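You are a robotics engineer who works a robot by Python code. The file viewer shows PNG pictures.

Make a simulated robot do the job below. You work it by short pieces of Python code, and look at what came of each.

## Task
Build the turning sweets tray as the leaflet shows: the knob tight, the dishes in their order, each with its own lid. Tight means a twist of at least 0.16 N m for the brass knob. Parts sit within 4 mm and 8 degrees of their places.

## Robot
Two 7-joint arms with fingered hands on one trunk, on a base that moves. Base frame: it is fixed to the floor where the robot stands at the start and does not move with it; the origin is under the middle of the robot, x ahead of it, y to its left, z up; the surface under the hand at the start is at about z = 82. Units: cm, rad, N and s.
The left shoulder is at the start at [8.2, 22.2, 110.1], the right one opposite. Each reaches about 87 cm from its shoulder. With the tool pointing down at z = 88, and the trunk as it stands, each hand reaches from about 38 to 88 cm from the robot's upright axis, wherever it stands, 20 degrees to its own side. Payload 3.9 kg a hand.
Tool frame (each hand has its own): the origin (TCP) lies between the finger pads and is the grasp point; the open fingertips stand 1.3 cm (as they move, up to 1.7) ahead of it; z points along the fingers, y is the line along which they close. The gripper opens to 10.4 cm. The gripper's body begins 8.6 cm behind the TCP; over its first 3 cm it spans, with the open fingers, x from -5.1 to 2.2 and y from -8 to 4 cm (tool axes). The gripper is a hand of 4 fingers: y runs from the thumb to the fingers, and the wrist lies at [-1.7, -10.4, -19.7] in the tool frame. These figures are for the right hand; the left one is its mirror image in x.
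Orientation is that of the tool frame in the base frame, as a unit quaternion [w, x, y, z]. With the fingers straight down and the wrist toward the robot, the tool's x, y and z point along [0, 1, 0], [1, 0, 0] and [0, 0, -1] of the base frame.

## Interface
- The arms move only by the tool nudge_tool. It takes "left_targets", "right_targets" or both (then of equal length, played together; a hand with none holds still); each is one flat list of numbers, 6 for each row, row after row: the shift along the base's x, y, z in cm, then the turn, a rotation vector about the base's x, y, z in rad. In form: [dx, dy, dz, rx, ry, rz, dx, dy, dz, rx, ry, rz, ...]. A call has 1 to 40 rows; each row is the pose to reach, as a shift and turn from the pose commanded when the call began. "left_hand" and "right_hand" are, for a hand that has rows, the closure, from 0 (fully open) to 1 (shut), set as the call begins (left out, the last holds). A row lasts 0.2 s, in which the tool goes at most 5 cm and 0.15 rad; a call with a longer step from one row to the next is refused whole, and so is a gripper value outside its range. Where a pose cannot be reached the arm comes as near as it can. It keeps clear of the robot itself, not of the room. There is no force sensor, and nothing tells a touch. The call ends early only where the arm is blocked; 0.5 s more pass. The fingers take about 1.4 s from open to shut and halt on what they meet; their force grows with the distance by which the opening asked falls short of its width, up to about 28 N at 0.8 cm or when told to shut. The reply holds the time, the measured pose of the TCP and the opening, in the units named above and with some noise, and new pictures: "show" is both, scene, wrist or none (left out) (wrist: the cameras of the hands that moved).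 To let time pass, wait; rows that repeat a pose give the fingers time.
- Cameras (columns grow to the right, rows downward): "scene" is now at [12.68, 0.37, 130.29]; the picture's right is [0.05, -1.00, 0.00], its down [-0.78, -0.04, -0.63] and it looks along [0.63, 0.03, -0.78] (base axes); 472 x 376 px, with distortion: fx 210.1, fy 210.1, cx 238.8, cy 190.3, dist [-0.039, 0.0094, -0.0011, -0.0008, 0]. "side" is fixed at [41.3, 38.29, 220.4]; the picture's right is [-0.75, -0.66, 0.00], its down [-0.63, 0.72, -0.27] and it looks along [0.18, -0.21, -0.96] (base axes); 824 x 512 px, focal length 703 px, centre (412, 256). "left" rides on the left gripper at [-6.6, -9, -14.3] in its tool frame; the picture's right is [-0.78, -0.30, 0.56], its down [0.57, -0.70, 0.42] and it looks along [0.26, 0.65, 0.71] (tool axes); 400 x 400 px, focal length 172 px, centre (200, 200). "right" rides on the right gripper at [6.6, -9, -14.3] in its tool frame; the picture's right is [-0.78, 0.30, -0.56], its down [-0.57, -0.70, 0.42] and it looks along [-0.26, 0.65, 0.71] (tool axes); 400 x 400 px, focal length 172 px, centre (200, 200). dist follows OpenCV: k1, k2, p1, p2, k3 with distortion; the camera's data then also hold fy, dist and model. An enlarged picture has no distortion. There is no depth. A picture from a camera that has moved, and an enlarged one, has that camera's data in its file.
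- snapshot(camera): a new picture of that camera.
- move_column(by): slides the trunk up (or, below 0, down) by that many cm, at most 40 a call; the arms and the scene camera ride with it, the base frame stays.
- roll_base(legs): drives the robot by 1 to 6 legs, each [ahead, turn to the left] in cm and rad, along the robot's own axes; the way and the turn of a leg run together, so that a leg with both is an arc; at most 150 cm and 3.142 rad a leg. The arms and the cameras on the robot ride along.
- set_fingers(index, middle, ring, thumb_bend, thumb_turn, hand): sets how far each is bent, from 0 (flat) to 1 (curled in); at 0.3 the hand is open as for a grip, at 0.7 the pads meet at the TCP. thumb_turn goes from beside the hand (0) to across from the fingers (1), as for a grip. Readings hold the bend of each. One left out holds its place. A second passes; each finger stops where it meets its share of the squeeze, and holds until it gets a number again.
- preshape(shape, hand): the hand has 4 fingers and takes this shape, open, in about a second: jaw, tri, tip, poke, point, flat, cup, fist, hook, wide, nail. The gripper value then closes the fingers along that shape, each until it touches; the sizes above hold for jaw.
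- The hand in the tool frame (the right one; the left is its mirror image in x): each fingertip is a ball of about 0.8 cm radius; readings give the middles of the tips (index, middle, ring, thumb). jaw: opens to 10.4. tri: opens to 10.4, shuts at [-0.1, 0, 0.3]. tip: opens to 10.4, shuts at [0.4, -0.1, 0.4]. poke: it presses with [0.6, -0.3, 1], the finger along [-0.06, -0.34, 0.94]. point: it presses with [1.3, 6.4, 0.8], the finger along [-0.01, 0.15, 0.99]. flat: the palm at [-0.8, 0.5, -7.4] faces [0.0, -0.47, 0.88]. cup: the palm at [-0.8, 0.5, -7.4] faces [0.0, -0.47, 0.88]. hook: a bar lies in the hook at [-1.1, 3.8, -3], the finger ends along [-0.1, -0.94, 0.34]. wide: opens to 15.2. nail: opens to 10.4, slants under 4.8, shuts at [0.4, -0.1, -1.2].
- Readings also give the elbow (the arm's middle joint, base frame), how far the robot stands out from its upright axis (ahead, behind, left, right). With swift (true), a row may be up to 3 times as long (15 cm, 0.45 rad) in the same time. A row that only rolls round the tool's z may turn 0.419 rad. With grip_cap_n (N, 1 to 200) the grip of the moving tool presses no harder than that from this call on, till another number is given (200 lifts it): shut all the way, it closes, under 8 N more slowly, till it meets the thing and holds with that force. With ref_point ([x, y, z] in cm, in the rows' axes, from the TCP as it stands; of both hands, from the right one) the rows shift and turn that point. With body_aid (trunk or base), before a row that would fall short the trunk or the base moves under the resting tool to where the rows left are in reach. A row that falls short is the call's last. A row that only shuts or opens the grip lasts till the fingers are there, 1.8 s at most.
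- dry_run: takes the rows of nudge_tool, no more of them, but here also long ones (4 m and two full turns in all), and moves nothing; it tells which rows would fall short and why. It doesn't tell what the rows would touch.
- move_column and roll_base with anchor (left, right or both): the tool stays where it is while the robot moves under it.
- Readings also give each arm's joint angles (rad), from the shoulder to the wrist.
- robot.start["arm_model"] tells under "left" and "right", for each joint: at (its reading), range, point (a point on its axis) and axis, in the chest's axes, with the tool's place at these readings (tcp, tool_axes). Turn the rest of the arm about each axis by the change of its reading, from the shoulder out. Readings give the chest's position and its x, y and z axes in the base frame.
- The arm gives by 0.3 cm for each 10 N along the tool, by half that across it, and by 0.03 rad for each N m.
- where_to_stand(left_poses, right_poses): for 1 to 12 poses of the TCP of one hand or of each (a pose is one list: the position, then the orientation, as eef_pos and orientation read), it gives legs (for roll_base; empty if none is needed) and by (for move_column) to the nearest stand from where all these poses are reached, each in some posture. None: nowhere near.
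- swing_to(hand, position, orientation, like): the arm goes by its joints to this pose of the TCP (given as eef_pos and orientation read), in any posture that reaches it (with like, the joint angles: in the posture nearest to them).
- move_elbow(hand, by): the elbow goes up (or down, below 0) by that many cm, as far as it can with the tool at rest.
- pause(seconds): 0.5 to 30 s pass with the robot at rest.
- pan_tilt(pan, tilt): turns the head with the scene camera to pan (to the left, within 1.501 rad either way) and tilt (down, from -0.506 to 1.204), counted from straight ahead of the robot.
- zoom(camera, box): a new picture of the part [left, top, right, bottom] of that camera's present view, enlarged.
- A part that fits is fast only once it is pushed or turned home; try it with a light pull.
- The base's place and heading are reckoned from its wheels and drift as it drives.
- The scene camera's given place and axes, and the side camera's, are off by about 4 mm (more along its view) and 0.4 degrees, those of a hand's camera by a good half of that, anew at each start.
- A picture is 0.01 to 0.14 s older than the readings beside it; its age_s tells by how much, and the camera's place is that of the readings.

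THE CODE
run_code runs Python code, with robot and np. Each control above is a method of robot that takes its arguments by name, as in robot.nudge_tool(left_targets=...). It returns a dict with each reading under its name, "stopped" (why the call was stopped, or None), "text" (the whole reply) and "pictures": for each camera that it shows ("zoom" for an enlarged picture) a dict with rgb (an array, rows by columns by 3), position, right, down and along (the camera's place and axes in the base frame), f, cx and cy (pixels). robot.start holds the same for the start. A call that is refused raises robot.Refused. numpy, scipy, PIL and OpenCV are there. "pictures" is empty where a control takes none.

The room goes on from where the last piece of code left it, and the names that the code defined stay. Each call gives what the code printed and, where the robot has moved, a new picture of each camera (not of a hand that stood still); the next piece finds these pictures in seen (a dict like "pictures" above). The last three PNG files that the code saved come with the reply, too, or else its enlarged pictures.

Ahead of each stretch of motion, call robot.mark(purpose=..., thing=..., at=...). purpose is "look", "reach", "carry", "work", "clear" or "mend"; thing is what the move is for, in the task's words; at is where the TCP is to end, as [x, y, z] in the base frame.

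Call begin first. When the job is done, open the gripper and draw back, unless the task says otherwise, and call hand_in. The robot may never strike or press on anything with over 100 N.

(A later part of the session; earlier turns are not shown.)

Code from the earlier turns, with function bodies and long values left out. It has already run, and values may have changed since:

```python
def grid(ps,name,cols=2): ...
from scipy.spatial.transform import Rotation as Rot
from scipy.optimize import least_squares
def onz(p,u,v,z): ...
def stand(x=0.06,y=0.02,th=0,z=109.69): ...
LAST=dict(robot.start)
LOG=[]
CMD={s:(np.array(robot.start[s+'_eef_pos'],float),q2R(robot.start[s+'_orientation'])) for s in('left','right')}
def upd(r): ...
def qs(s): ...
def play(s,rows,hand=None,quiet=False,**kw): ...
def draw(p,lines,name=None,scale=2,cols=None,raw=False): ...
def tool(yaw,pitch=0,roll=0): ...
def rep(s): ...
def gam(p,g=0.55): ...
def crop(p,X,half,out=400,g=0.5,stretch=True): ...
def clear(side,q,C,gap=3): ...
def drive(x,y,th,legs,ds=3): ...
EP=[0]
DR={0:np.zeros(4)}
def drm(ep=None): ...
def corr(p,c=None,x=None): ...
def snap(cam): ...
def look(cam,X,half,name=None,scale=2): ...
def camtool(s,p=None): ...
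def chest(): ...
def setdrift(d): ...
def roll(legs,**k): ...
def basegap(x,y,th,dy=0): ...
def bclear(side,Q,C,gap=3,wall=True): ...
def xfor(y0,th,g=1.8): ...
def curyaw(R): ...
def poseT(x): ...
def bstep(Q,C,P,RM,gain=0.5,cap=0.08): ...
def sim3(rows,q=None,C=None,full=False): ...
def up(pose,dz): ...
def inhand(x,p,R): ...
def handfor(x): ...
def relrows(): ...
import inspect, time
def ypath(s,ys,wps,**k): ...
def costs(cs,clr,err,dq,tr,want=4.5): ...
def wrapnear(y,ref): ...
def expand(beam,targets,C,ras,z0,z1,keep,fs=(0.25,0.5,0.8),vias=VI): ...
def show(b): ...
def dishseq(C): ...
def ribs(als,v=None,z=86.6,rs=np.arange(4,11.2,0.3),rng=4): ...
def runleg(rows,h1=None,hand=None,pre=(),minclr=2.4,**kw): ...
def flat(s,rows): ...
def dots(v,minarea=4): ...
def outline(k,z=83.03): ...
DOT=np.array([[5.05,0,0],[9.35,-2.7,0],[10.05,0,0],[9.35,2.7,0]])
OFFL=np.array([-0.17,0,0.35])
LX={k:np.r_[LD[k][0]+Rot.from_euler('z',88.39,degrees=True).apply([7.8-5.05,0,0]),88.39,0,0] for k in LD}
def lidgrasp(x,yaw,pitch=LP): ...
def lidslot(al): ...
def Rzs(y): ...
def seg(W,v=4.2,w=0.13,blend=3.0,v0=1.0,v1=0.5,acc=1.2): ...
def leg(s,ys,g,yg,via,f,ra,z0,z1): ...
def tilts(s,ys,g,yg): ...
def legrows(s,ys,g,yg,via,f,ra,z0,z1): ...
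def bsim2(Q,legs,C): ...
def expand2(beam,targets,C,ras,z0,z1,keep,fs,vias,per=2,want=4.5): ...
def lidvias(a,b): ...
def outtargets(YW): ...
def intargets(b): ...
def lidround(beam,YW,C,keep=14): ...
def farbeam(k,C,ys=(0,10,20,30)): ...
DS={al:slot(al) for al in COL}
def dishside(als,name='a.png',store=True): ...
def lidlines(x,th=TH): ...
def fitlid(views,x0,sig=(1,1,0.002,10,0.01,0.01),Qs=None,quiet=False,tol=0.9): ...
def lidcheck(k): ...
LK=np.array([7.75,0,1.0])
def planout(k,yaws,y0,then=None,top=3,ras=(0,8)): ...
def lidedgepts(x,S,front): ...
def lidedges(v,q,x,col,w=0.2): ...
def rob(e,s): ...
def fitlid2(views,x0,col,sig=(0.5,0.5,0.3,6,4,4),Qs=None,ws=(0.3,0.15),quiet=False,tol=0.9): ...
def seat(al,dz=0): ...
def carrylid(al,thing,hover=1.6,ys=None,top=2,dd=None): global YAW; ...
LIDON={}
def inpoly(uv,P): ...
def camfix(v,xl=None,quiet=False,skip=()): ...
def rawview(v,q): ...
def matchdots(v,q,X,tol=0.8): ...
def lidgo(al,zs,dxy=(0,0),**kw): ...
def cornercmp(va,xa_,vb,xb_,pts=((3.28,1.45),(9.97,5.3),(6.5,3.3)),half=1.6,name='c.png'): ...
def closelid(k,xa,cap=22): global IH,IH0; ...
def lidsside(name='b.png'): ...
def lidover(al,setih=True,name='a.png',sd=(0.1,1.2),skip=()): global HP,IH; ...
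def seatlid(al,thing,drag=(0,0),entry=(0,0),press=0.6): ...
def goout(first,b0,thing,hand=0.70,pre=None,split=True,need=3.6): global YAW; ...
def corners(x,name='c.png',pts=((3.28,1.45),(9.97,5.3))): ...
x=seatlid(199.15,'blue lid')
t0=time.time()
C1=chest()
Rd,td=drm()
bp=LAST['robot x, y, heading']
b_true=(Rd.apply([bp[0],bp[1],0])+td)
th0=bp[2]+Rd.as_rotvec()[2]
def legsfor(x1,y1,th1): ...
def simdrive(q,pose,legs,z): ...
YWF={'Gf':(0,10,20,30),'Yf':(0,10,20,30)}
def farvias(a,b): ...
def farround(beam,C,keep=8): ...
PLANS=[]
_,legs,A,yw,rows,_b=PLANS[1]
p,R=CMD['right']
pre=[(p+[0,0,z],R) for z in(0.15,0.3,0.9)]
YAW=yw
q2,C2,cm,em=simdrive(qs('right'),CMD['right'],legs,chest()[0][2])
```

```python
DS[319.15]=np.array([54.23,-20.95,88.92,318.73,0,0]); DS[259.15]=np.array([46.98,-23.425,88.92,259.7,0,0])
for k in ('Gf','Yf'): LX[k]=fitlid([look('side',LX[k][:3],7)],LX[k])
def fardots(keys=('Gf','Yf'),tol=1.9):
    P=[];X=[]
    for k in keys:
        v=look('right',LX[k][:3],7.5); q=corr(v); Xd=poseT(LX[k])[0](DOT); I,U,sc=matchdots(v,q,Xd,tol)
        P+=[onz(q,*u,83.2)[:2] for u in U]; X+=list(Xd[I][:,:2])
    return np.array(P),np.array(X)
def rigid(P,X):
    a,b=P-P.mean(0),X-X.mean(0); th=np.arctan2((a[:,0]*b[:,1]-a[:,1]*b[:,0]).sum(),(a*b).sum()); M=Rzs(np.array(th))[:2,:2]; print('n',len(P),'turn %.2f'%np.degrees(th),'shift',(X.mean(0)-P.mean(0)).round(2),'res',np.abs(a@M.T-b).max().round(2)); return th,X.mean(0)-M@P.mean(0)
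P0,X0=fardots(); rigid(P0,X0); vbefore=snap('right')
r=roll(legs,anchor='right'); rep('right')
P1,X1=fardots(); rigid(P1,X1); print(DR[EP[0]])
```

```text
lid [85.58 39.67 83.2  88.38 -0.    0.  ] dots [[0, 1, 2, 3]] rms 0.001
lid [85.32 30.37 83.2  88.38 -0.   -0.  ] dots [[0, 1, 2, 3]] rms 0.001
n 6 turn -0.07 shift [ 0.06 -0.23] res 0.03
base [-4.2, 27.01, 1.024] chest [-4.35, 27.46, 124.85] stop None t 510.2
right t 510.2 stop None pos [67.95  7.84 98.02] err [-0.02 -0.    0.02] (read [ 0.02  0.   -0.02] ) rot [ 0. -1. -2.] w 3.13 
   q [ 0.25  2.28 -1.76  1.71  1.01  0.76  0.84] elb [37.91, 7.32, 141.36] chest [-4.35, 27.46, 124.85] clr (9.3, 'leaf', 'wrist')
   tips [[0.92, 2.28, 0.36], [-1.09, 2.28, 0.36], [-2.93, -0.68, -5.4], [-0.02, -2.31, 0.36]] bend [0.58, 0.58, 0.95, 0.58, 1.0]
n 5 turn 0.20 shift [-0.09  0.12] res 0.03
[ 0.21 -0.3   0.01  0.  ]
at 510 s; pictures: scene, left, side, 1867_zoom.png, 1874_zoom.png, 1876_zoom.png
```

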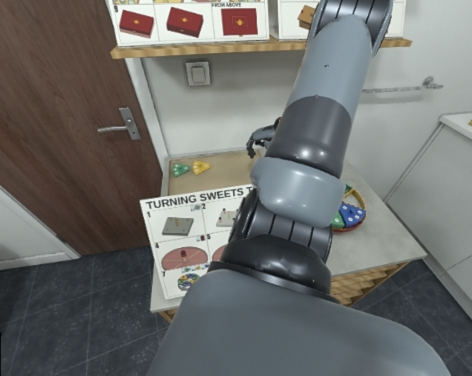

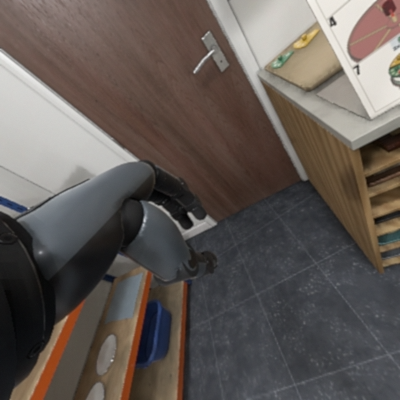

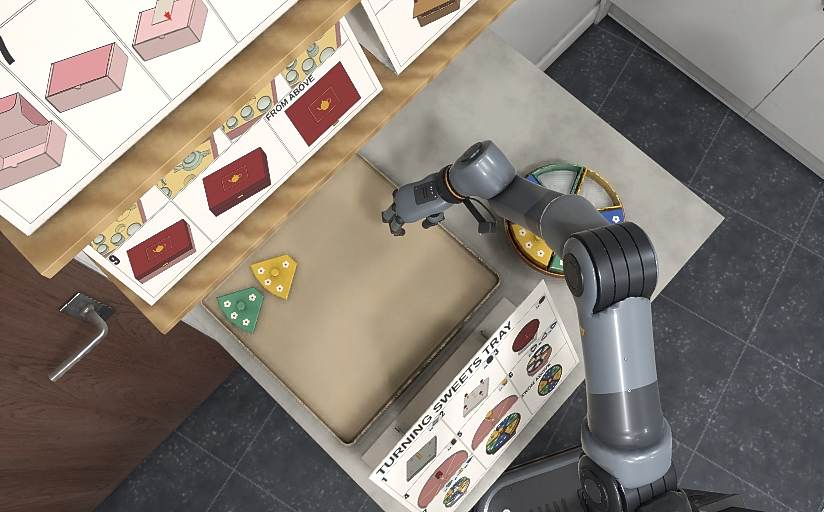

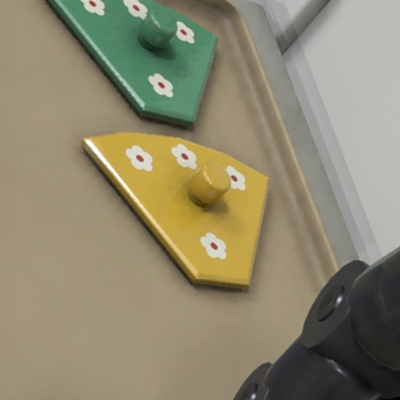

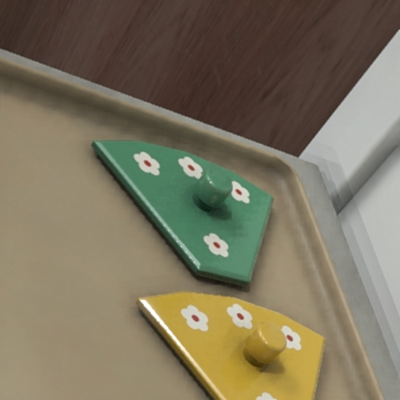

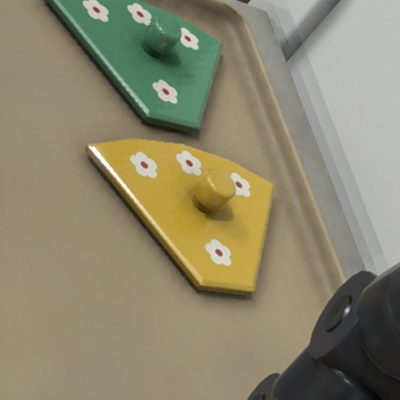

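```python
import inspect
th=np.radians(0.27); c=np.array([85.45,35,0]); d=DR[EP[0]].copy(); t=Rot.from_euler('z',th).apply(d[:3]-c)+c+[-0.15,0.35,0]
setdrift(np.r_[t,d[3]+th]); print(DR[EP[0]],CMD['right'][0]); rigid(*fardots())
B0=[dict(q=qs('right'),s=CMD['right'],y=YAW,cost=0,log=[],done=(19.15,79.15,139.15,199.15))]; C=chest()
b1=expand2(B0,lambda b:[(lidgrasp(LX[t[2]],t[1],-4),t[1],t[2]) for t in outtargets(YWF)(b)],C,(0,6),97,90,8,(0.4,0.7,0.95),lambda a,b:farvias(a,b)+[(75,16,96),(80,28,94)],per=4)
for x in b1: show(x)
b2=expand2(b1,lambda b:[(lidgrasp(lidslot(t[2]),t[1],-4),t[1],t[2]) for t in intargets(b)],C,(0,),90,97,4,(0.15,0.4,0.7),farvias,per=2)
for x in b2: show(x)
b3=farround(b2,C)
for x in b3: show(x)
```

```text
[ 0.23 -0.35  0.01  0.01] [67.94  8.11 97.99]
n 6 turn -0.12 shift [ 0.05 -0.22] res 0.03
cost 0.8
    Yf 10 ((78, 22, 95), 0.4, 0) 14 clr 6.4 err 0.07 dq 0.17
cost 0.8
    Yf 30 ((79, 10, 96), 0.7, 0) 14 clr 6.6 err 0.02 dq 0.24
cost 0.9
    Yf 20 ((72, 4, 97), 0.4, 0) 15 clr 6.8 err 0.09 dq 0.14
cost 0.9
    Gf 30 ((75, 16, 96), 0.95, 0) 15 clr 5.6 err 0.05 dq 0.20
cost 0.9
    Gf 20 ((80, 28, 94), 0.7, 0) 15 clr 4.7 err 0.10 dq 0.16
cost 1.0
    Yf 30 ((78, 22, 95), 0.4, 0) 13 clr 6.1 err 0.02 dq 0.33
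cost 1.0
    Gf 30 ((79, 10, 96), 0.4, 0) 16 clr 5.2 err 0.02 dq 0.26
cost 1.0
    Gf 0 ((79, 10, 96), 0.4, 0) 17 clr 4.6 err 0.08 dq 0.18
cost 2.4
    Gf 20 ((80, 28, 94), 0.7, 0) 15 clr 4.7 err 0.10 dq 0.16
    319.15 -109 ((79, 10, 96), 0.4, 0) 25 clr 5.5 err 0.00 dq 0.23
cost 2.7
    Gf 30 ((75, 16, 96), 0.95, 0) 15 clr 5.6 err 0.05 dq 0.20
    319.15 -99 ((79, 10, 96), 0.4, 0) 25 clr 4.4 err 0.00 dq 0.35
cost 2.8
    Yf 10 ((78, 22, 95), 0.4, 0) 14 clr 6.4 err 0.07 dq 0.17
    259.15 181 ((78, 22, 95), 0.15, 0) 31 clr 7.5 err 0.09 dq 0.24
cost 2.8
    Yf 30 ((79, 10, 96), 0.7, 0) 14 clr 6.6 err 0.02 dq 0.24
    259.15 201 ((78, 22, 95), 0.15, 0) 31 clr 7.7 err 0.01 dq 0.24
cost 5.7
    Gf 20 ((80, 28, 94), 0.7, 0) 15 clr 4.7 err 0.10 dq 0.16
    319.15 -109 ((79, 10, 96), 0.4, 0) 25 clr 5.5 err 0.00 dq 0.23
    Yf 0 ((79, 10, 96), 0.7, 0) 23 clr 6.1 err 0.00 dq 0.12
    259.15 171 ((64, 2, 97), 0.7, 0) 31 clr 6.9 err 0.02 dq 0.18
cost 6.8
    Yf 30 ((79, 10, 96), 0.7, 0) 14 clr 6.6 err 0.02 dq 0.24
    259.15 201 ((78, 22, 95), 0.15, 0) 31 clr 7.7 err 0.01 dq 0.24
    Gf 360 ((64, 2, 97), 0.7, 0) 33 clr 3.6 err 0.00 dq 0.15
    319.15 231 ((79, 10, 96), 0.4, 0) 25 clr 4.4 err 0.00 dq 0.17
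at 510 s; pictures: 1879_zoom.png, 1881_zoom.png
```

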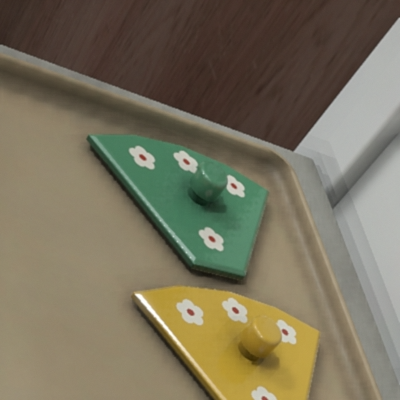

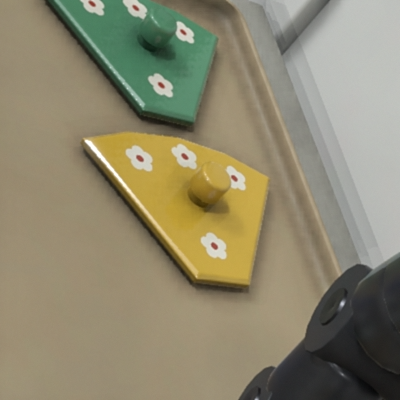

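```python
first=[x for x in b1 if x['log']==b3[0]['log'][:1]][0]; b0=B0[0]; show(first)
via,f,ra,z0,z1=first['par']; rows=legrows(b0['s'],b0['y'],first['s'],first['y'],via,f,0,z0,z1)
for r in rows: print(r[0].round(1),round(curyaw(r[1])))
q,i=sim3(rows); print(i,clear('right',q,chest()))
goout(first,b0,'green lid',hand=0.70,pre=[],split=True,need=3.4)
xa,dk=lidcheck('Gf')
```

```text
cost 0.9
    Gf 20 ((80, 28, 94), 0.7, 0) 15 clr 4.7 err 0.10 dq 0.16
[68.   8.3 97.1] 50
[69.2 10.1 96.7] 48
[70.9 13.  96.3] 45
[73.  16.5 95.7] 41
[75.1 20.  95.2] 37
[77.3 23.5 94.7] 34
[79.4 27.  94.1] 30
[81.2 30.6 93.1] 27
[82.8 34.  92. ] 24
[84.2 37.  90.9] 22
[85.2 39.  89.7] 21
[85.5 39.7 88. ] 20
[85.5 39.8 86.3] 20
[85.5 39.8 85.1] 20
[85.5 39.8 84.5] 20
{'clr': 4.7, 'k': 14, 'what': ('wall', 'fing'), 'err': 0.09, 'dq': 0.16, 'elb': [47.0, 19.0, 119.0]} (1.7, 'wall', 'fing')
11 {'clr': 9.0, 'k': 1, 'what': ('leaf', 'wrist'), 'err': 0.15, 'dq': 0.14, 'elb': [44.0, 9.0, 133.0]} [ 0.38  1.91 -1.24  1.56  1.23 -0.12  0.94] every row is in reach right fingertips a
right t 512.7 stop None pos [79.89 28.1  94.08] err [-0.11  0.1   0.08] (read [-0.03  0.12 -0.14] ) rot [-4.  1.  5.] w 3.13 
   q [ 0.46  1.92 -1.32  1.57  1.23 -0.12  0.93] elb [43.56, 9.21, 132.64] chest [-4.34, 27.48, 124.85] clr (6.6, 'wall', 'fing')
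   tips [[0.92, 2.28, 0.36], [-1.09, 2.28, 0.36], [-2.93, -0.68, -5.4], [-0.02, -2.31, 0.36]] bend [0.58, 0.58, 0.95, 0.58, 1.0]
[(0, 4.9, 0.01, 0.12), (3, 6.3, 0.02, 0.18), (6, 6.3, 0.02, 0.18), (9, 6.3, 0.02, 0.18), (12, 6.3, 0.02, 0.18)]
9 {'clr': 4.9, 'k': 8, 'what': ('wall', 'fing'), 'err': 0.01, 'dq': 0.12, 'elb': [47.0, 19.0, 119.0]} [ 0.64  1.31 -1.25  0.97  1.09 -0.37  0.99] every row is in reach right fingertips a
right t 514.8 stop None pos [85.47 39.89 84.77] err [-0.03  0.12  0.22] (read [-0.09 -0.01  0.23] ) rot [ 2. -3.  4.] w 3.14 
   q [ 0.62  1.31 -1.22  0.97  1.09 -0.38  0.98] elb [46.75, 19.34, 119.01] chest [-4.45, 27.33, 124.82] clr (1.7, 'wall', 'fing')
   tips [[0.92, 2.28, 0.36], [-1.09, 2.28, 0.36], [-2.93, -0.68, -5.4], [-0.02, -2.31, 0.36]] bend [0.58, 0.58, 0.95, 0.58, 1.0]
lid [85.31 39.95 83.27 88.53  0.   -0.  ] dots [[2, 3]] rms 0.001
knob minus grip centre (tool axes) [ 0.24 -0.18  0.14]
at 515 s; pictures: scene, right, side, a.png
```

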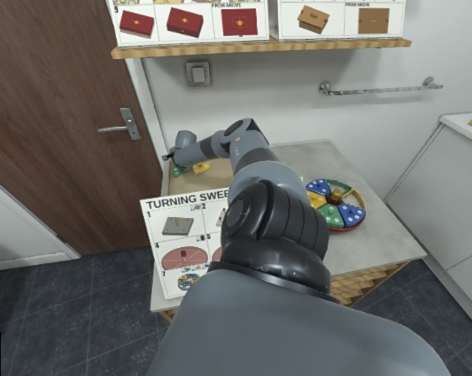

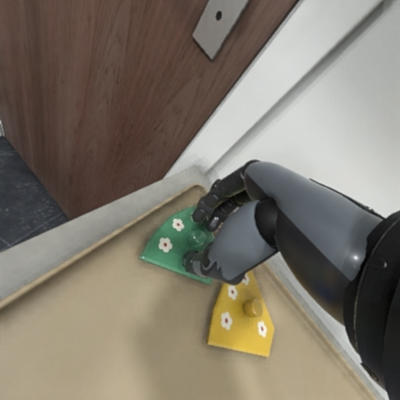

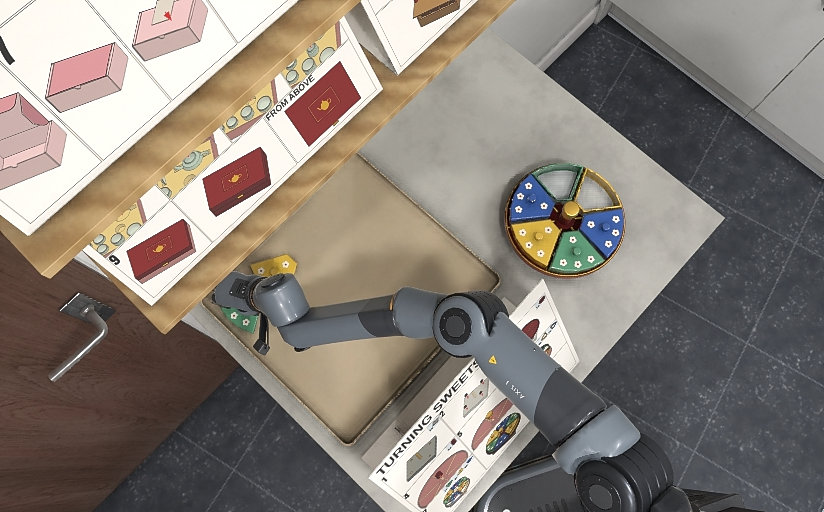

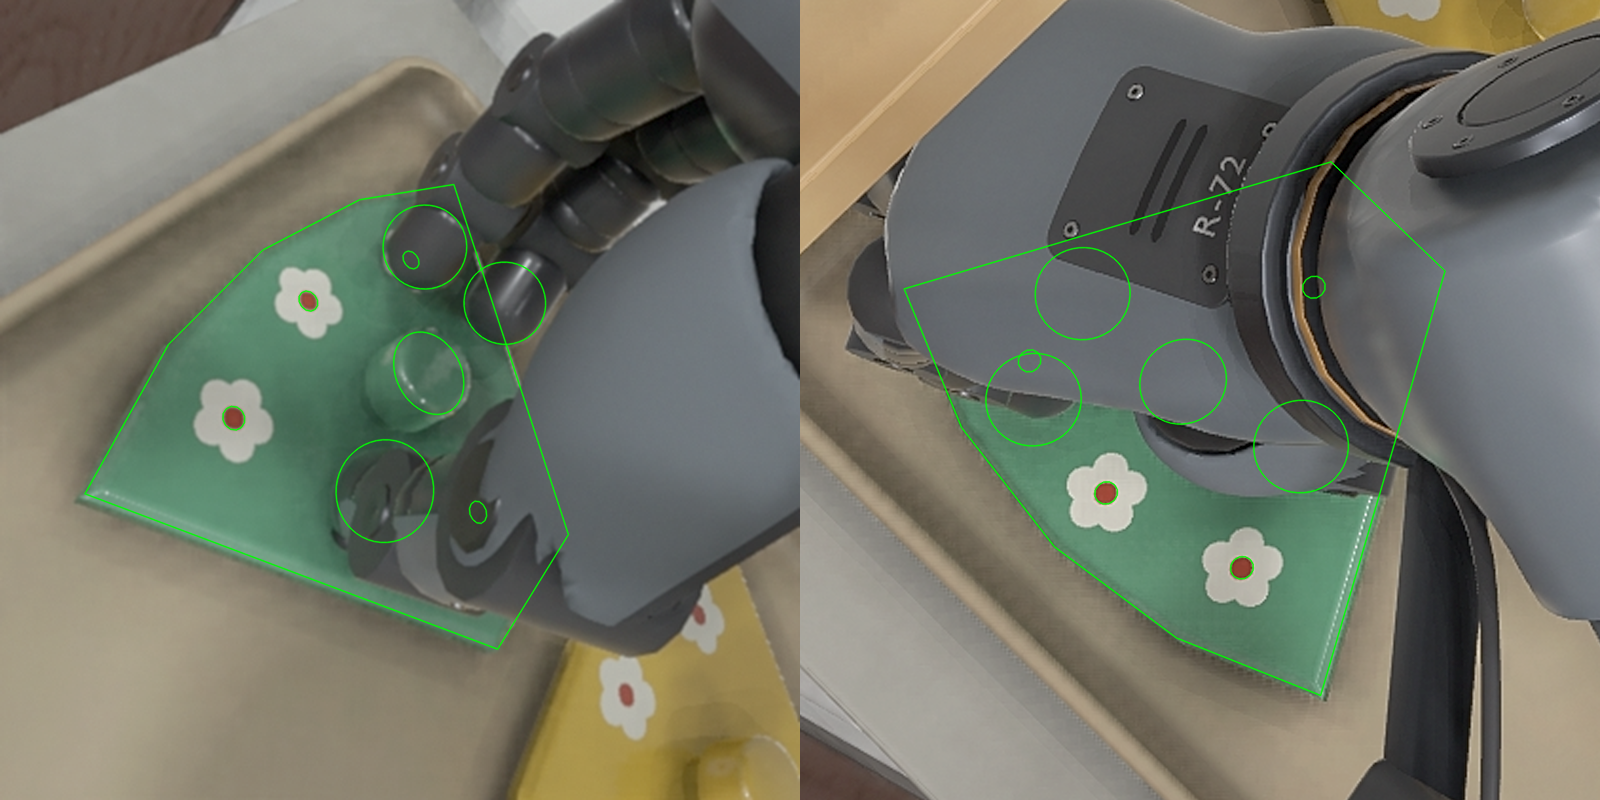

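```python
p,R=CMD['right']; pn=p+R.apply(dk); print(pn-p)
play('right',[(pn,R)]*2,hand=1,grip_cap_n=22)
v=look('right',xa[:3],7.5); xb=fitlid2([v],xa,'G',sig=(0.5,0.5,0.1,6,1.5,1.5)); IH=IH0=inhand(xb,*camtool('right',v)); print('moved by',(xb-xa).round(2),'in hand',IH[0])
draw(gam(v,.75),lidlines(xb),'a.png',scale=2)
s=CMD['right']; y0=wrapnear(curyaw(s[1]),YAW); hv=handfor(seat(319.15,1.6)); d=(curyaw(hv[1])-y0+180)%360-180; print(y0,d)
b0=dict(q=qs('right'),s=s,y=y0,cost=0,log=[],done=()); c=expand2([b0],lambda b:[(hv,y0+d,319.15)],chest(),(0,),90,97,4,(0.15,0.3,0.4,0.5,0.6,0.75),farvias,per=4)
for x in c: show(x)
```

```text
[-0.24  0.17 -0.15]
right t 515.7 stop None pos [85.2  39.89 84.68] err [-0.05 -0.04  0.28] (read [-0.09 -0.05  0.33] ) rot [ 0. -2.  4.] w 1.55 
   q [ 0.62  1.31 -1.22  0.98  1.06 -0.38  1.  ] elb [47.06, 18.87, 118.61] chest [-4.48, 27.34, 124.82] clr (2.0, 'wall', 'fing')
   tips [[0.85, 1.35, 0.38], [-1.1, 1.35, 0.39], [-2.93, -0.68, -5.4], [-0.06, -1.95, 0.33]] bend [0.65, 0.66, 0.95, 0.62, 1.0]
lid [85.28 39.86 83.27 88.35  0.34  0.13] dots [[2, 3]] rms 0.008 edges [38] med 0.009
moved by [-0.04 -0.1   0.   -0.17  0.34  0.13] in hand [-0.06 -0.05  1.41]
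19.99999999999997 -129.34176835421283
cost 1.5
    319.15 -109 ((79, 10, 96), 0.5, 0) 25 clr 5.3 err 0.01 dq 0.22
cost 22.3
    319.15 -109 ((64, 2, 97), 0.15, 0) 32 clr 5.3 err 2.56 dq 0.45
at 516 s; pictures: scene, right, side, a.png
```

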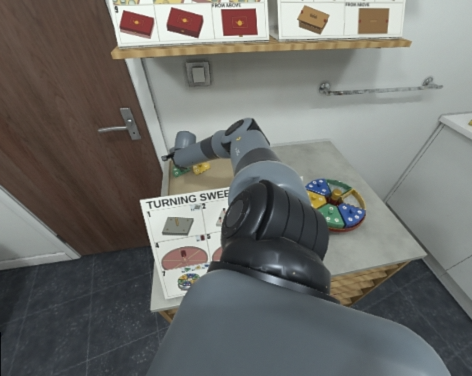

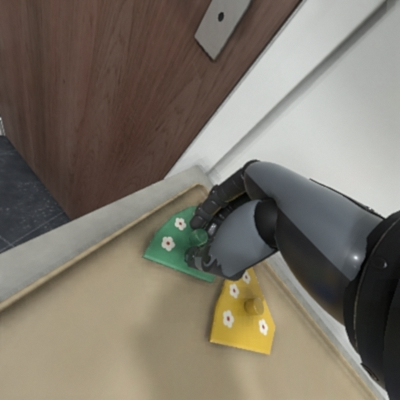

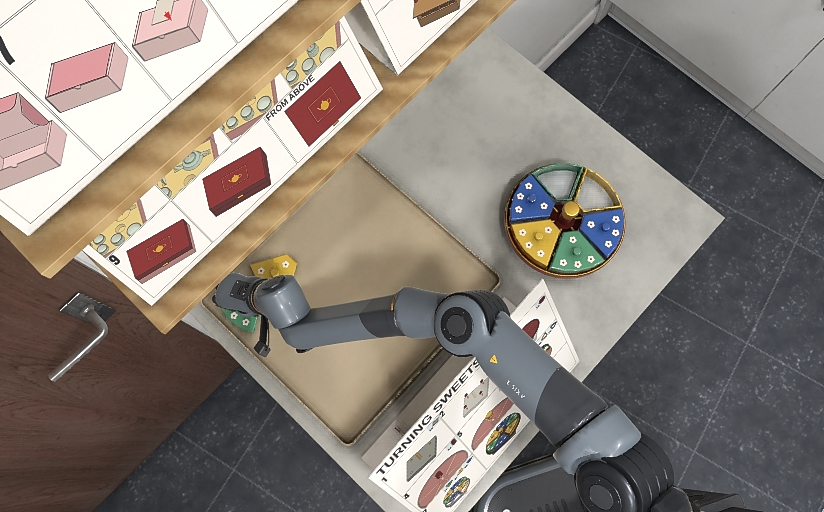

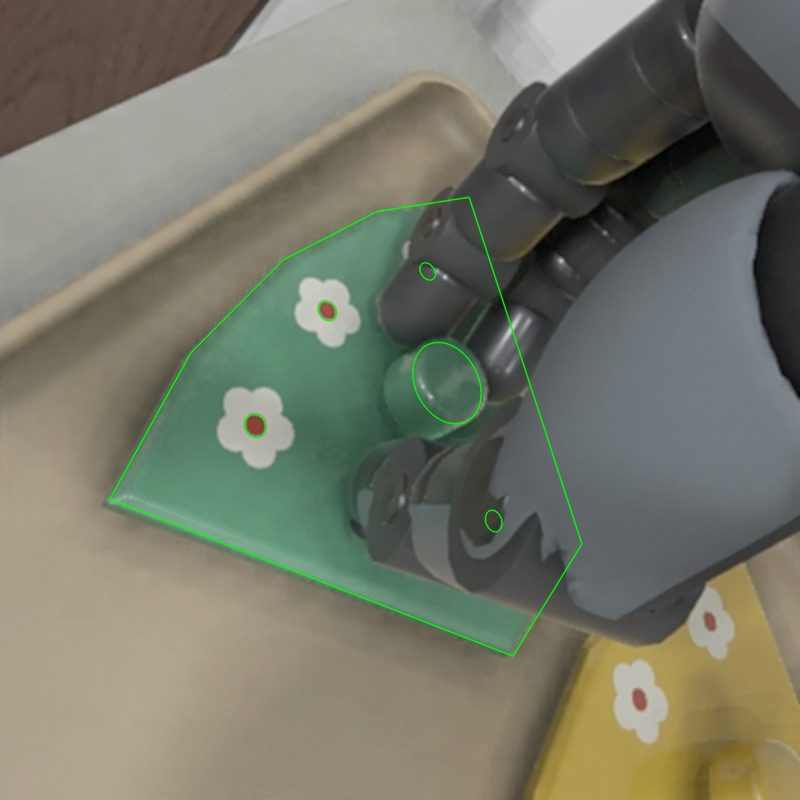

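```python
lidvias0=lidvias; lidvias=farvias
rows=legrows(s,y0,hv,c[0]['y'],*c[0]['par'])
print([ (r[0].round(0).tolist(),round(curyaw(r[1]))) for r in rows])
robot.mark(purpose='carry',thing='green lid',at=[round(float(a),1) for a in hv[0]-[0,0,1.6]]); runleg(rows); YAW=c[0]['y']
x=lidover(319.15)
```

```text
[([85.0, 40.0, 86.0], 20), ([85.0, 40.0, 88.0], 20), ([85.0, 39.0, 90.0], 17), ([84.0, 35.0, 91.0], 10), ([84.0, 32.0, 92.0], 3), ([83.0, 28.0, 92.0], -5), ([82.0, 25.0, 93.0], -12), ([81.0, 22.0, 94.0], -20), ([81.0, 18.0, 94.0], -27), ([80.0, 15.0, 95.0], -34), ([79.0, 11.0, 96.0], -42), ([77.0, 8.0, 96.0], -49), ([75.0, 5.0, 96.0], -56), ([72.0, 1.0, 96.0], -63), ([70.0, -2.0, 96.0], -69), ([67.0, -5.0, 96.0], -76), ([64.0, -8.0, 97.0], -83), ([62.0, -12.0, 97.0], -90), ([59.0, -15.0, 97.0], -97), ([57.0, -18.0, 97.0], -102), ([55.0, -20.0, 97.0], -107), ([54.0, -21.0, 96.0], -109), ([54.0, -21.0, 94.0], -109), ([54.0, -21.0, 93.0], -109), ([54.0, -21.0, 92.0], -109)]
25 {'clr': 5.3, 'k': 0, 'what': ('wall', 'fing'), 'err': 0.02, 'dq': 0.22, 'elb': [40.0, 7.0, 138.0]} [ 0.15  2.12 -1.82  1.66  1.89 -0.66  2.39] every row is in reach right fingertips a
right t 521.2 stop None pos [ 54.31 -20.97  92.34] err [-0.01 -0.05  0.11] (read [-0.    0.03  0.11] ) rot [-1. -2.  2.] w 0.01 
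   q [ 0.18  2.13 -1.85  1.67  1.87 -0.65  2.4 ] elb [40.07, 7.49, 137.88] chest [-4.42, 27.49, 124.93] clr (7.4, 'leaf', 'wrist')
   tips [[0.72, 0.42, 0.42], [-1.1, -0.02, 0.16], [-3.02, -0.52, -6.55], [0.01, -0.29, 0.08]] bend [0.71, 0.72, 1.0, 0.73, 1.0]
camfix edges 15 med 0.068 dots 4 rms 0.010 shift [ 0.09 -0.2  -0.24] vs cmd [ 0.08 -0.25 -0.13]
hand dots [] 0.000 | side dots [] 0.000 hand shift [0. 0. 0.] slip in hand [0. 0. 0. 0. 0. 0.] 
LID MINUS SEAT [ 0.09 -0.25  1.47  0.04 -0.06 -0.15]
at 521 s; pictures: scene, right, side, a.png
```

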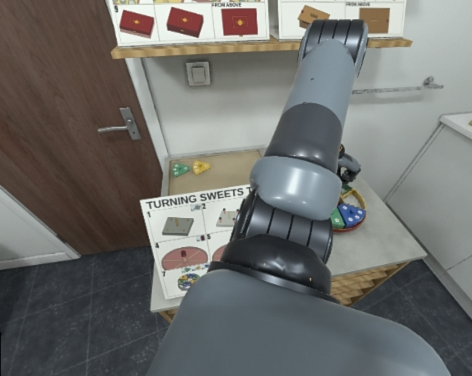

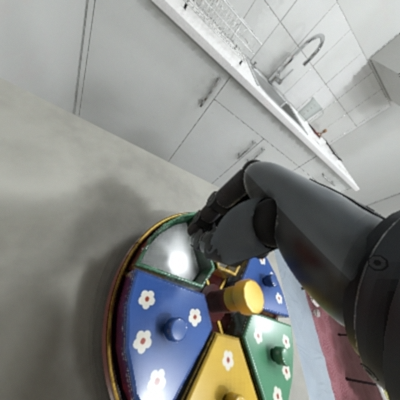

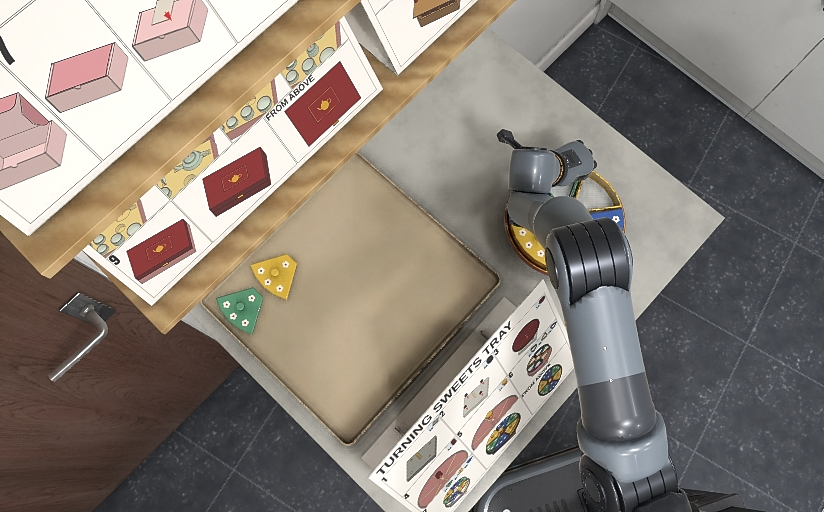

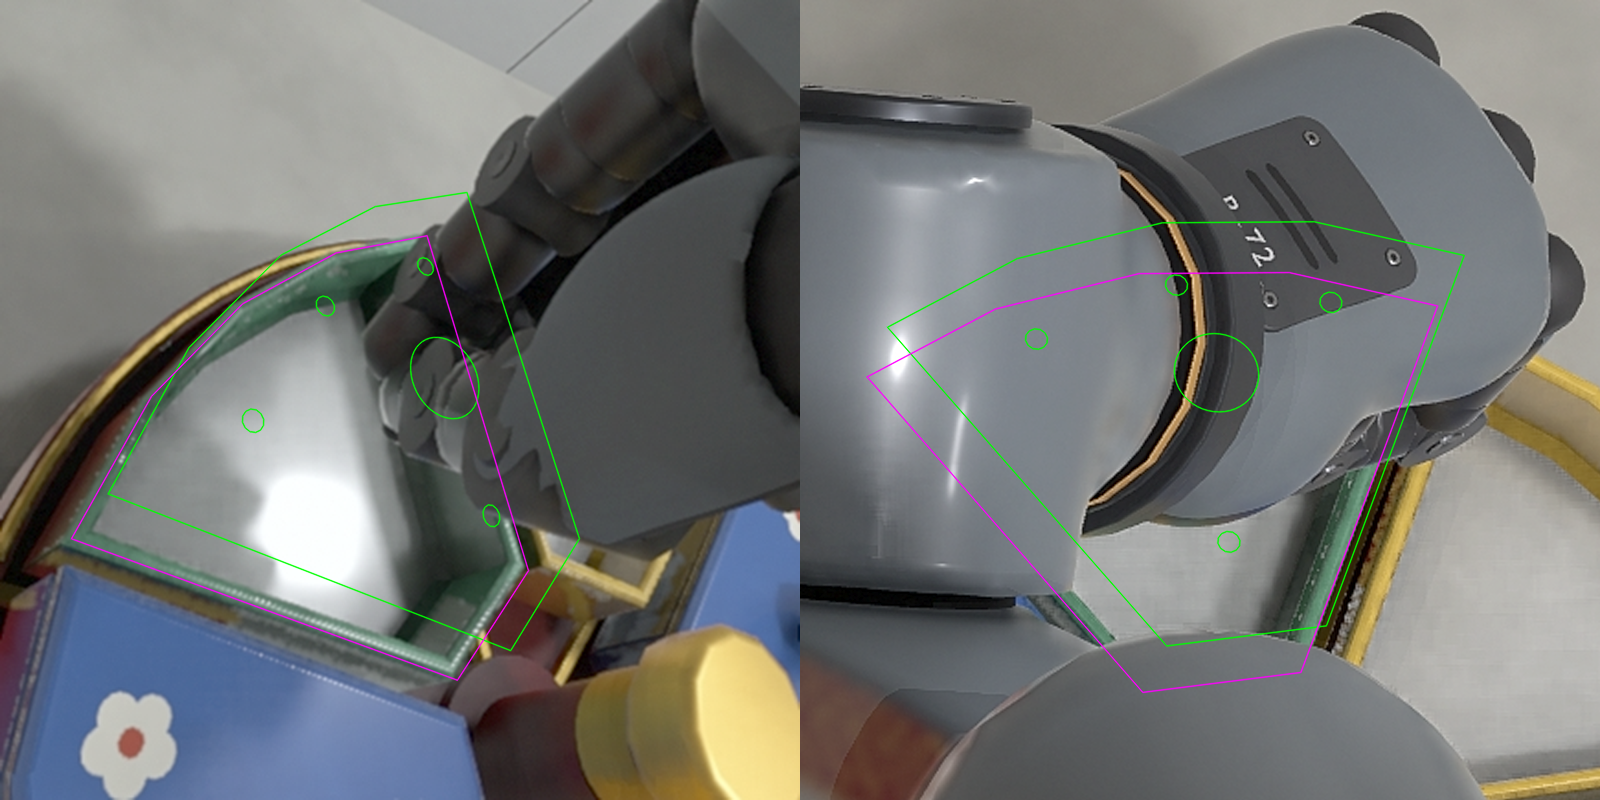

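```python
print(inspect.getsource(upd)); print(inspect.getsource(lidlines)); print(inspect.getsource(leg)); print('LK',LK,'OFFL',OFFL)
old=LX['Gf'].copy()
for k in ('Gf','Yf'):
    v=look('side',LX[k][:3],7.5); xs=fitlid([v],LX[k]); print(k,(xs-LX[k]).round(2)); 
    if k=='Gf': xg=xs; vg=v
    else: vy=v
grid([draw(crop(vg,LX['Gf'][:3],7,800,.8,False),lidlines(xg),scale=1),draw(gam(look('scene',[85.4,35,83.5],10),.8),[],scale=2)],'a.png',2)
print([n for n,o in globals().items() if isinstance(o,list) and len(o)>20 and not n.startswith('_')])
```

```text
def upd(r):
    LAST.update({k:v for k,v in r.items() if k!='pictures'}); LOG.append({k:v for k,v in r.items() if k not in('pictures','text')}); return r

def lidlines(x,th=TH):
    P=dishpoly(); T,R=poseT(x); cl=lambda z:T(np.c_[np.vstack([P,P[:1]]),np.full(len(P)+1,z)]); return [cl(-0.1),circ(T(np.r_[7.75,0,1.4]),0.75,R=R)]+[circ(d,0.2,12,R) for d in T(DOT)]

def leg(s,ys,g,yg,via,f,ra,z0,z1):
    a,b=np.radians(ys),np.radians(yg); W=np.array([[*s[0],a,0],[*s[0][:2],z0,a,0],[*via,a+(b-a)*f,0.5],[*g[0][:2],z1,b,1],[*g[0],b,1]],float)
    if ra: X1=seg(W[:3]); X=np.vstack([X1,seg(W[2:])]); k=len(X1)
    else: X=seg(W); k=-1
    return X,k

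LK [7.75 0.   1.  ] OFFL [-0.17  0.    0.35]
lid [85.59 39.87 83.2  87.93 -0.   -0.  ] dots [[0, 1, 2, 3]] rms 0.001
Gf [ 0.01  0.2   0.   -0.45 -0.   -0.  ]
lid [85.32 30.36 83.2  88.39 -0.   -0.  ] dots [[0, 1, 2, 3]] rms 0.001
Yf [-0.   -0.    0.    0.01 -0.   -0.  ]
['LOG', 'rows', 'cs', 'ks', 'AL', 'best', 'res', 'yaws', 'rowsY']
at 521 s; pictures: a.png
```

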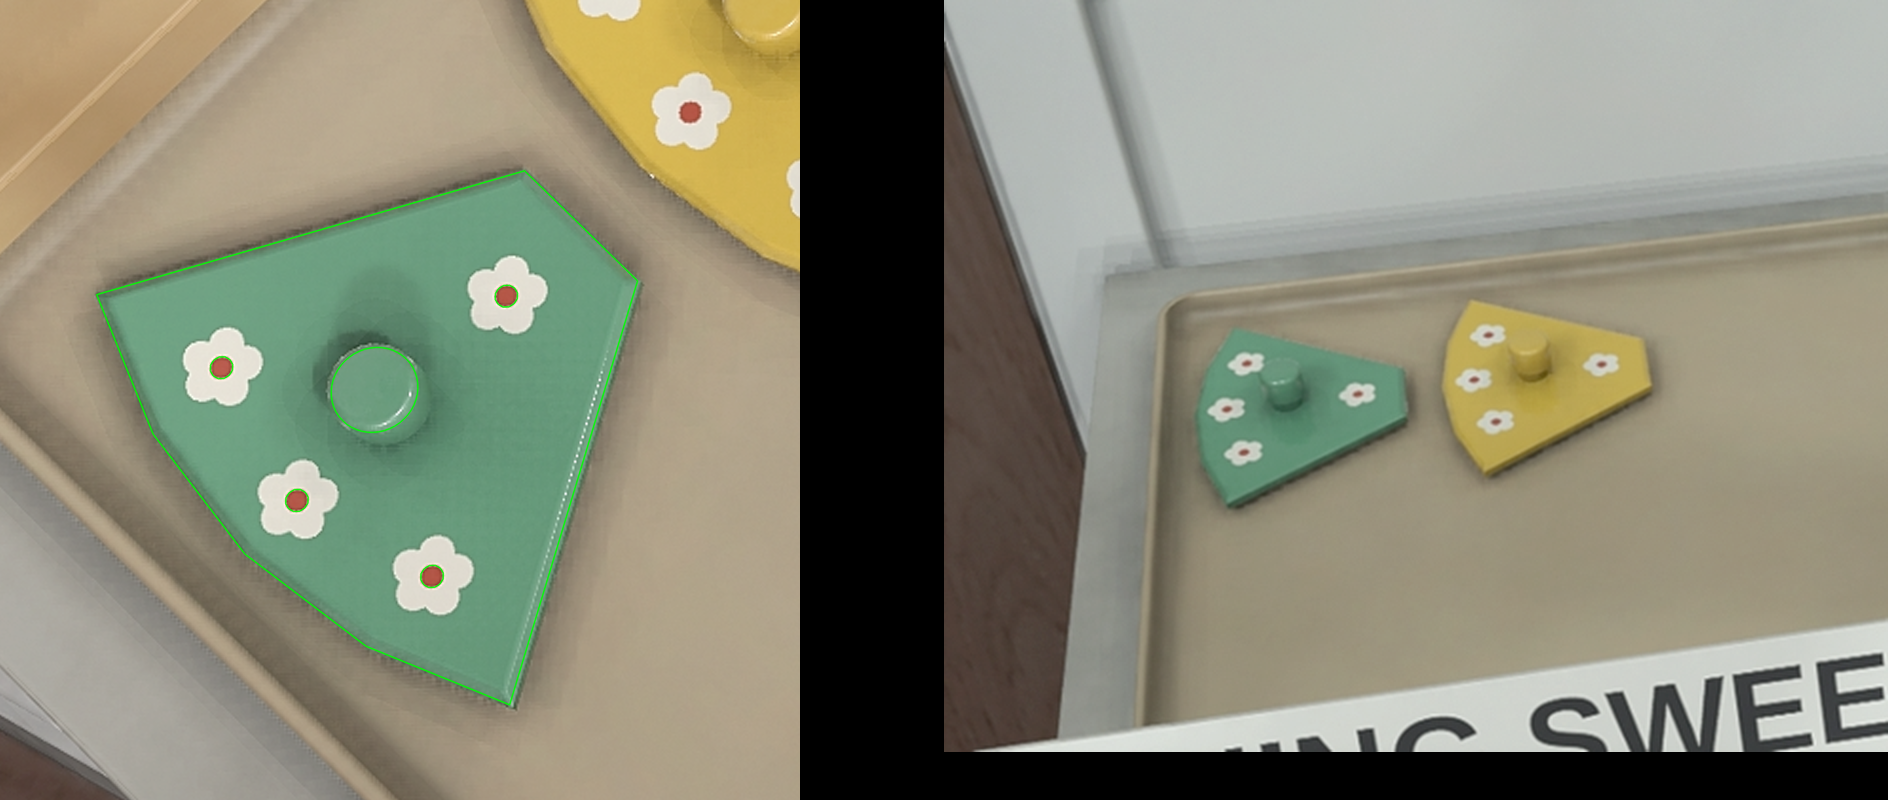

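```python
for L in LOG[-60:]:
    if 'right_fingertips' in L: print(L['time'],np.round(L['right_eef_pos'],2),'w',L['right_width'],np.round(L['right_fingertips'],2)[[0,1,3]].tolist())
```

```text
333.4 [71.27 25.11 84.66] w 2.95 [[0.93, 2.25, 0.36], [-1.09, 2.2, 0.44], [-0.01, -2.45, 0.29]]
335.5 [71.3  25.11 84.7 ] w 0.18 [[0.78, 0.71, 0.33], [-1.1, 0.53, 0.31], [0.0, -0.76, 0.17]]
340.3 [49.16 -4.31 91.45] w 0.12 [[0.71, 0.51, 0.27], [-1.1, 0.53, 0.31], [-0.05, -0.91, 0.19]]
341.9 [49.47 -4.71 88.51] w 0.11 [[0.71, 0.51, 0.27], [-1.13, 0.44, 0.26], [-0.05, -0.91, 0.19]]
347.3 [81.63 10.57 84.58] w 2.91 [[0.96, 2.1, 0.42], [-1.11, 2.15, 0.45], [0.05, -2.31, 0.15]]
348.4 [81.72 10.54 84.57] w 0.72 [[0.87, 0.92, 0.4], [-1.15, 0.87, 0.41], [-0.02, -1.45, 0.28]]
349.3 [81.71 10.53 84.55] w 0.0 [[0.71, 0.47, 0.47], [-1.07, 0.57, 0.36], [-0.03, -0.96, 0.28]]
353.8 [ 41.33 -14.05  91.11] w 0.0 [[0.71, 0.47, 0.47], [-1.07, 0.57, 0.36], [0.05, -0.93, 0.26]]
354.9 [ 41.5  -14.29  89.32] w 0.0 [[0.71, 0.47, 0.47], [-1.05, 0.34, 0.39], [0.05, -0.93, 0.26]]
356.4 [ 41.25 -14.23  88.25] w 0.0 [[0.71, 0.47, 0.47], [-1.05, 0.34, 0.39], [-0.01, -0.99, 0.25]]
361.8 [70.73  9.46 84.64] w 2.61 [[0.91, 2.18, 0.4], [-1.15, 2.29, 0.44], [0.13, -2.23, 0.3]]
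363.3 [70.71  9.46 84.66] w 0.0 [[0.71, 0.59, 0.48], [-1.11, 0.66, 0.4], [-0.05, -0.73, 0.33]]
368.3 [ 43.49 -21.    91.28] w 0.0 [[0.76, 0.4, 0.54], [-1.11, 0.66, 0.4], [-0.03, -0.71, 0.27]]
369.6 [ 43.78 -21.2   89.4 ] w 0.0 [[0.76, 0.4, 0.54], [-1.11, 0.66, 0.4], [-0.03, -0.71, 0.27]]
370.9 [ 43.5  -21.16  88.33] w 0.0 [[0.76, 0.4, 0.54], [-1.11, 0.66, 0.4], [-0.03, -0.71, 0.27]]
372.4 [ 42.71 -20.23  88.39] w 0.0 [[0.69, 0.11, 0.37], [-1.09, 0.63, 0.31], [-0.1, -0.95, 0.22]]
374.3 [ 43.17 -20.69  88.41] w 0.0 [[0.63, 0.31, 0.37], [-1.05, 0.68, 0.37], [0.01, -0.71, 0.33]]
381.0 [79.7  14.35 94.87] w 2.82 [[0.88, 2.19, 0.41], [-1.14, 2.15, 0.47], [-0.04, -2.32, 0.28]]
383.2 [79.69 14.29 95.02] w 2.82 [[0.88, 2.19, 0.41], [-1.14, 2.15, 0.47], [-0.04, -2.32, 0.28]]
385.2 [82.02 19.84 84.51] w 2.82 [[0.88, 2.19, 0.41], [-1.14, 2.15, 0.47], [-0.04, -2.32, 0.28]]
387.3 [82.02 19.86 84.51] w 0.0 [[0.73, 0.49, 0.4], [-1.09, 0.47, 0.31], [0.01, -0.88, 0.27]]
394.9 [ 50.07 -22.34  91.12] w 0.0 [[0.73, 0.49, 0.4], [-1.09, 0.47, 0.31], [0.03, -0.69, 0.21]]
396.5 [ 49.86 -22.34  88.36] w 0.0 [[0.73, 0.49, 0.4], [-1.09, 0.47, 0.31], [0.03, -0.69, 0.21]]
403.3 [57.35 16.07 84.96] w 2.66 [[0.84, 2.17, 0.4], [-1.06, 2.19, 0.4], [-0.03, -2.22, 0.28]]
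405.0 [57.33 16.08 84.95] w 0.07 [[0.63, 0.73, 0.4], [-1.08, 0.62, 0.35], [0.05, -0.67, 0.29]]
414.0 [ 56.68 -22.54  91.89] w 0.0 [[0.75, 0.61, 0.41], [-1.08, 0.62, 0.35], [-0.2, -0.7, 0.21]]
415.3 [ 56.74 -22.75  89.39] w 0.0 [[0.75, 0.61, 0.41], [-1.08, 0.62, 0.35], [-0.2, -0.7, 0.21]]
416.5 [ 56.71 -22.77  88.51] w 0.0 [[0.77, 0.59, 0.37], [-1.08, 0.62, 0.35], [-0.2, -0.7, 0.21]]
423.0 [71.36 30.84 84.63] w 3.14 [[0.95, 2.31, 0.34], [-1.11, 2.27, 0.41], [-0.12, -2.46, 0.21]]
424.7 [71.36 30.85 84.59] w 0.55 [[0.72, 0.72, 0.39], [-1.04, 0.99, 0.52], [-0.04, -1.33, 0.26]]
428.9 [ 55.61 -12.98  92.18] w 0.48 [[0.72, 0.72, 0.39], [-1.04, 0.99, 0.52], [-0.04, -1.11, 0.13]]
430.6 [ 55.64 -12.96  90.73] w 0.53 [[0.72, 0.72, 0.39], [-1.04, 0.99, 0.52], [-0.04, -1.11, 0.13]]
431.8 [ 55.41 -12.9   91.08] w 0.5 [[0.72, 0.72, 0.39], [-1.04, 0.99, 0.52], [-0.04, -1.11, 0.13]]
433.1 [ 55.54 -12.96  90.76] w 0.52 [[0.67, 0.91, 0.42], [-1.06, 1.02, 0.43], [-0.04, -1.11, 0.13]]
434.3 [ 55.45 -13.04  91.29] w 0.47 [[0.67, 0.81, 0.45], [-1.03, 0.96, 0.42], [-0.04, -1.11, 0.13]]
436.7 [ 55.65 -12.86  90.72] w 0.48 [[0.67, 0.81, 0.45], [-1.07, 0.89, 0.37], [-0.04, -1.11, 0.13]]
437.5 [ 55.66 -12.87  90.74] w 0.62 [[0.78, 0.93, 0.4], [-1.13, 0.93, 0.39], [0.05, -1.34, 0.27]]
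438.6 [ 55.63 -13.01  91.16] w 0.79 [[0.82, 1.03, 0.34], [-1.11, 1.14, 0.35], [-0.01, -1.38, 0.28]]
440.1 [ 55.66 -12.99  90.91] w 0.66 [[0.76, 0.91, 0.48], [-1.08, 0.96, 0.39], [0.02, -1.3, 0.21]]
448.3 [58.34 40.47 84.68] w 3.12 [[0.87, 2.34, 0.38], [-1.15, 2.3, 0.39], [0.02, -2.5, 0.22]]
449.7 [58.23 40.44 84.68] w 2.86 [[0.87, 2.34, 0.38], [-1.15, 2.3, 0.39], [-0.01, -2.23, 0.31]]
451.2 [58.18 40.46 84.64] w 0.14 [[0.74, 0.87, 0.55], [-1.13, 0.99, 0.43], [-0.15, -1.22, 0.27]]
455.6 [49.47 -8.12 92.05] w 0.07 [[0.73, 0.84, 0.5], [-1.13, 0.99, 0.43], [-0.15, -1.22, 0.27]]
457.7 [49.48 -8.28 90.86] w 0.06 [[0.66, 0.78, 0.51], [-1.11, 0.9, 0.35], [-0.15, -1.22, 0.27]]
461.2 [69.54 10.32 95.93] w 3.12 [[0.94, 2.32, 0.42], [-1.12, 2.32, 0.44], [0.04, -2.48, 0.3]]
464.5 [71.62 40.17 84.79] w 3.12 [[0.94, 2.32, 0.42], [-1.12, 2.32, 0.44], [-0.09, -2.43, 0.2]]
466.9 [71.72 40.22 84.62] w 0.61 [[0.8, 0.99, 0.27], [-1.12, 1.14, 0.34], [-0.02, -1.01, 0.27]]
471.8 [ 42.1  -10.6   91.98] w 0.61 [[0.8, 0.99, 0.27], [-1.12, 1.14, 0.34], [0.0, -1.01, 0.19]]
474.0 [ 42.14 -10.77  90.95] w 0.68 [[0.8, 0.99, 0.27], [-1.08, 1.07, 0.33], [-0.03, -1.05, 0.19]]
478.3 [63.56 10.28 96.05] w 3.23 [[0.87, 2.31, 0.37], [-1.1, 2.24, 0.36], [0.0, -2.52, 0.33]]
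480.9 [58.   31.27 84.67] w 3.23 [[0.87, 2.31, 0.37], [-1.1, 2.24, 0.36], [0.0, -2.52, 0.33]]
483.2 [57.95 31.23 84.62] w 0.58 [[0.83, 1.01, 0.4], [-1.11, 0.93, 0.33], [-0.01, -1.22, 0.28]]
487.9 [ 40.76 -18.19  92.12] w 0.52 [[0.82, 1.05, 0.17], [-1.11, 0.93, 0.33], [-0.13, -1.23, 0.28]]
490.0 [ 41.03 -17.97  90.84] w 0.53 [[0.82, 1.05, 0.17], [-1.11, 0.93, 0.33], [-0.1, -1.09, 0.28]]
496.7 [67.74  8.36 97.96] w 3.13 [[0.92, 2.28, 0.36], [-1.09, 2.28, 0.36], [-0.02, -2.31, 0.36]]
510.2 [67.79  8.   97.96] w 3.13 [[0.92, 2.28, 0.36], [-1.09, 2.28, 0.36], [-0.02, -2.31, 0.36]]
512.7 [79.93 27.92 93.85] w 3.13 [[0.92, 2.28, 0.36], [-1.09, 2.28, 0.36], [-0.02, -2.31, 0.36]]
514.8 [85.45 39.52 84.77] w 3.14 [[0.92, 2.28, 0.36], [-1.09, 2.28, 0.36], [-0.02, -2.31, 0.36]]
515.7 [85.21 39.65 84.72] w 1.55 [[0.85, 1.35, 0.38], [-1.1, 1.35, 0.39], [-0.06, -1.95, 0.33]]
521.2 [ 53.94 -20.91  92.33] w 0.01 [[0.72, 0.42, 0.42], [-1.1, -0.02, 0.16], [0.01, -0.29, 0.08]]
at 521 s; pictures: none, as the robot has not moved
```

```python
LX['Gf']=xg.copy()
th=np.radians(-0.16); c_=np.array([69.9,9.4,0]); d=DR[EP[0]].copy(); t=Rot.from_euler('z',th).apply(d[:3]-c_)+c_+[0.18,-0.24,0]
setdrift(np.r_[t,d[3]+th]); print(DR[EP[0]],CMD['right'][0],YAW)
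B0=[dict(q=qs('right'),s=CMD['right'],y=YAW,cost=0,log=[],done=(19.15,79.15,139.15,199.15))]; C=chest()
def farout(beam,keep=10,per=5): return expand2(beam,lambda b:[(up(lidgrasp(LX[t[2]],t[1],-4),0.1),t[1],t[2]) for t in outtargets(YWF)(b)],C,(0,6),97,90,keep,(0.3,0.4,0.55,0.7,0.95),farvias,per=per)
b1=farout(B0)
for x in b1: show(x)
b2=expand2(b1,lambda b:[(lidgrasp(lidslot(t[2]),t[1],-4),t[1],t[2]) for t in intargets(b)],C,(0,),90,97,4,(0.15,0.4,0.5,0.7),farvias,per=2)
b3=farround(b2,C)
for x in b3: show(x)
```

```text
[ 0.38 -0.39  0.01  0.  ] [ 54.41 -21.12  92.22] -109.34176835421286
cost 1.3
    Yf 0 ((79, 10, 96), 0.55, 0) 23 clr 6.4 err 0.00 dq 0.11
cost 1.5
    Yf 20 ((79, 10, 96), 0.55, 0) 25 clr 6.9 err 0.00 dq 0.21
cost 1.5
    Gf 20 ((64, 2, 97), 0.3, 0) 25 clr 4.9 err 0.01 dq 0.22
cost 1.7
    Gf 10 ((64, 2, 97), 0.3, 0) 24 clr 4.0 err 0.01 dq 0.18
cost 1.9
    Yf 30 ((79, 10, 96), 0.55, 0) 26 clr 6.5 err 0.00 dq 0.39
cost 2.2
    Gf 20 ((79, 10, 96), 0.95, 0) 31 clr 4.1 err 0.00 dq 0.25
cost 2.3
    Gf 0 ((78, 22, 95), 0.7, 6) 29 clr 5.9 err 0.00 dq 0.12
cost 2.3
    Yf 0 ((78, 22, 95), 0.7, 6) 29 clr 5.9 err 0.00 dq 0.12
cost 2.5
    Gf 20 ((78, 22, 95), 0.55, 6) 32 clr 6.2 err 0.00 dq 0.12
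cost 2.5
    Yf 20 ((78, 22, 95), 0.55, 6) 32 clr 6.2 err 0.00 dq 0.14
cost 6.3
    Gf 20 ((64, 2, 97), 0.3, 0) 25 clr 4.9 err 0.01 dq 0.22
    319.15 -109 ((79, 10, 96), 0.4, 0) 25 clr 5.7 err 0.00 dq 0.22
    Yf 0 ((79, 10, 96), 0.7, 0) 23 clr 6.2 err 0.00 dq 0.12
    259.15 171 ((64, 2, 97), 0.7, 0) 31 clr 7.1 err 0.03 dq 0.18
cost 7.4
    Yf 0 ((79, 10, 96), 0.55, 0) 23 clr 6.4 err 0.00 dq 0.11
    259.15 171 ((72, 4, 97), 0.5, 0) 30 clr 7.4 err 0.10 dq 0.20
    Gf 30 ((78, 22, 95), 0.7, 6) 32 clr 6.5 err 0.00 dq 0.18
    319.15 -99 ((79, 10, 96), 0.4, 0) 25 clr 4.5 err 0.02 dq 0.27
at 521 s; pictures: none, as the robot has not moved
```

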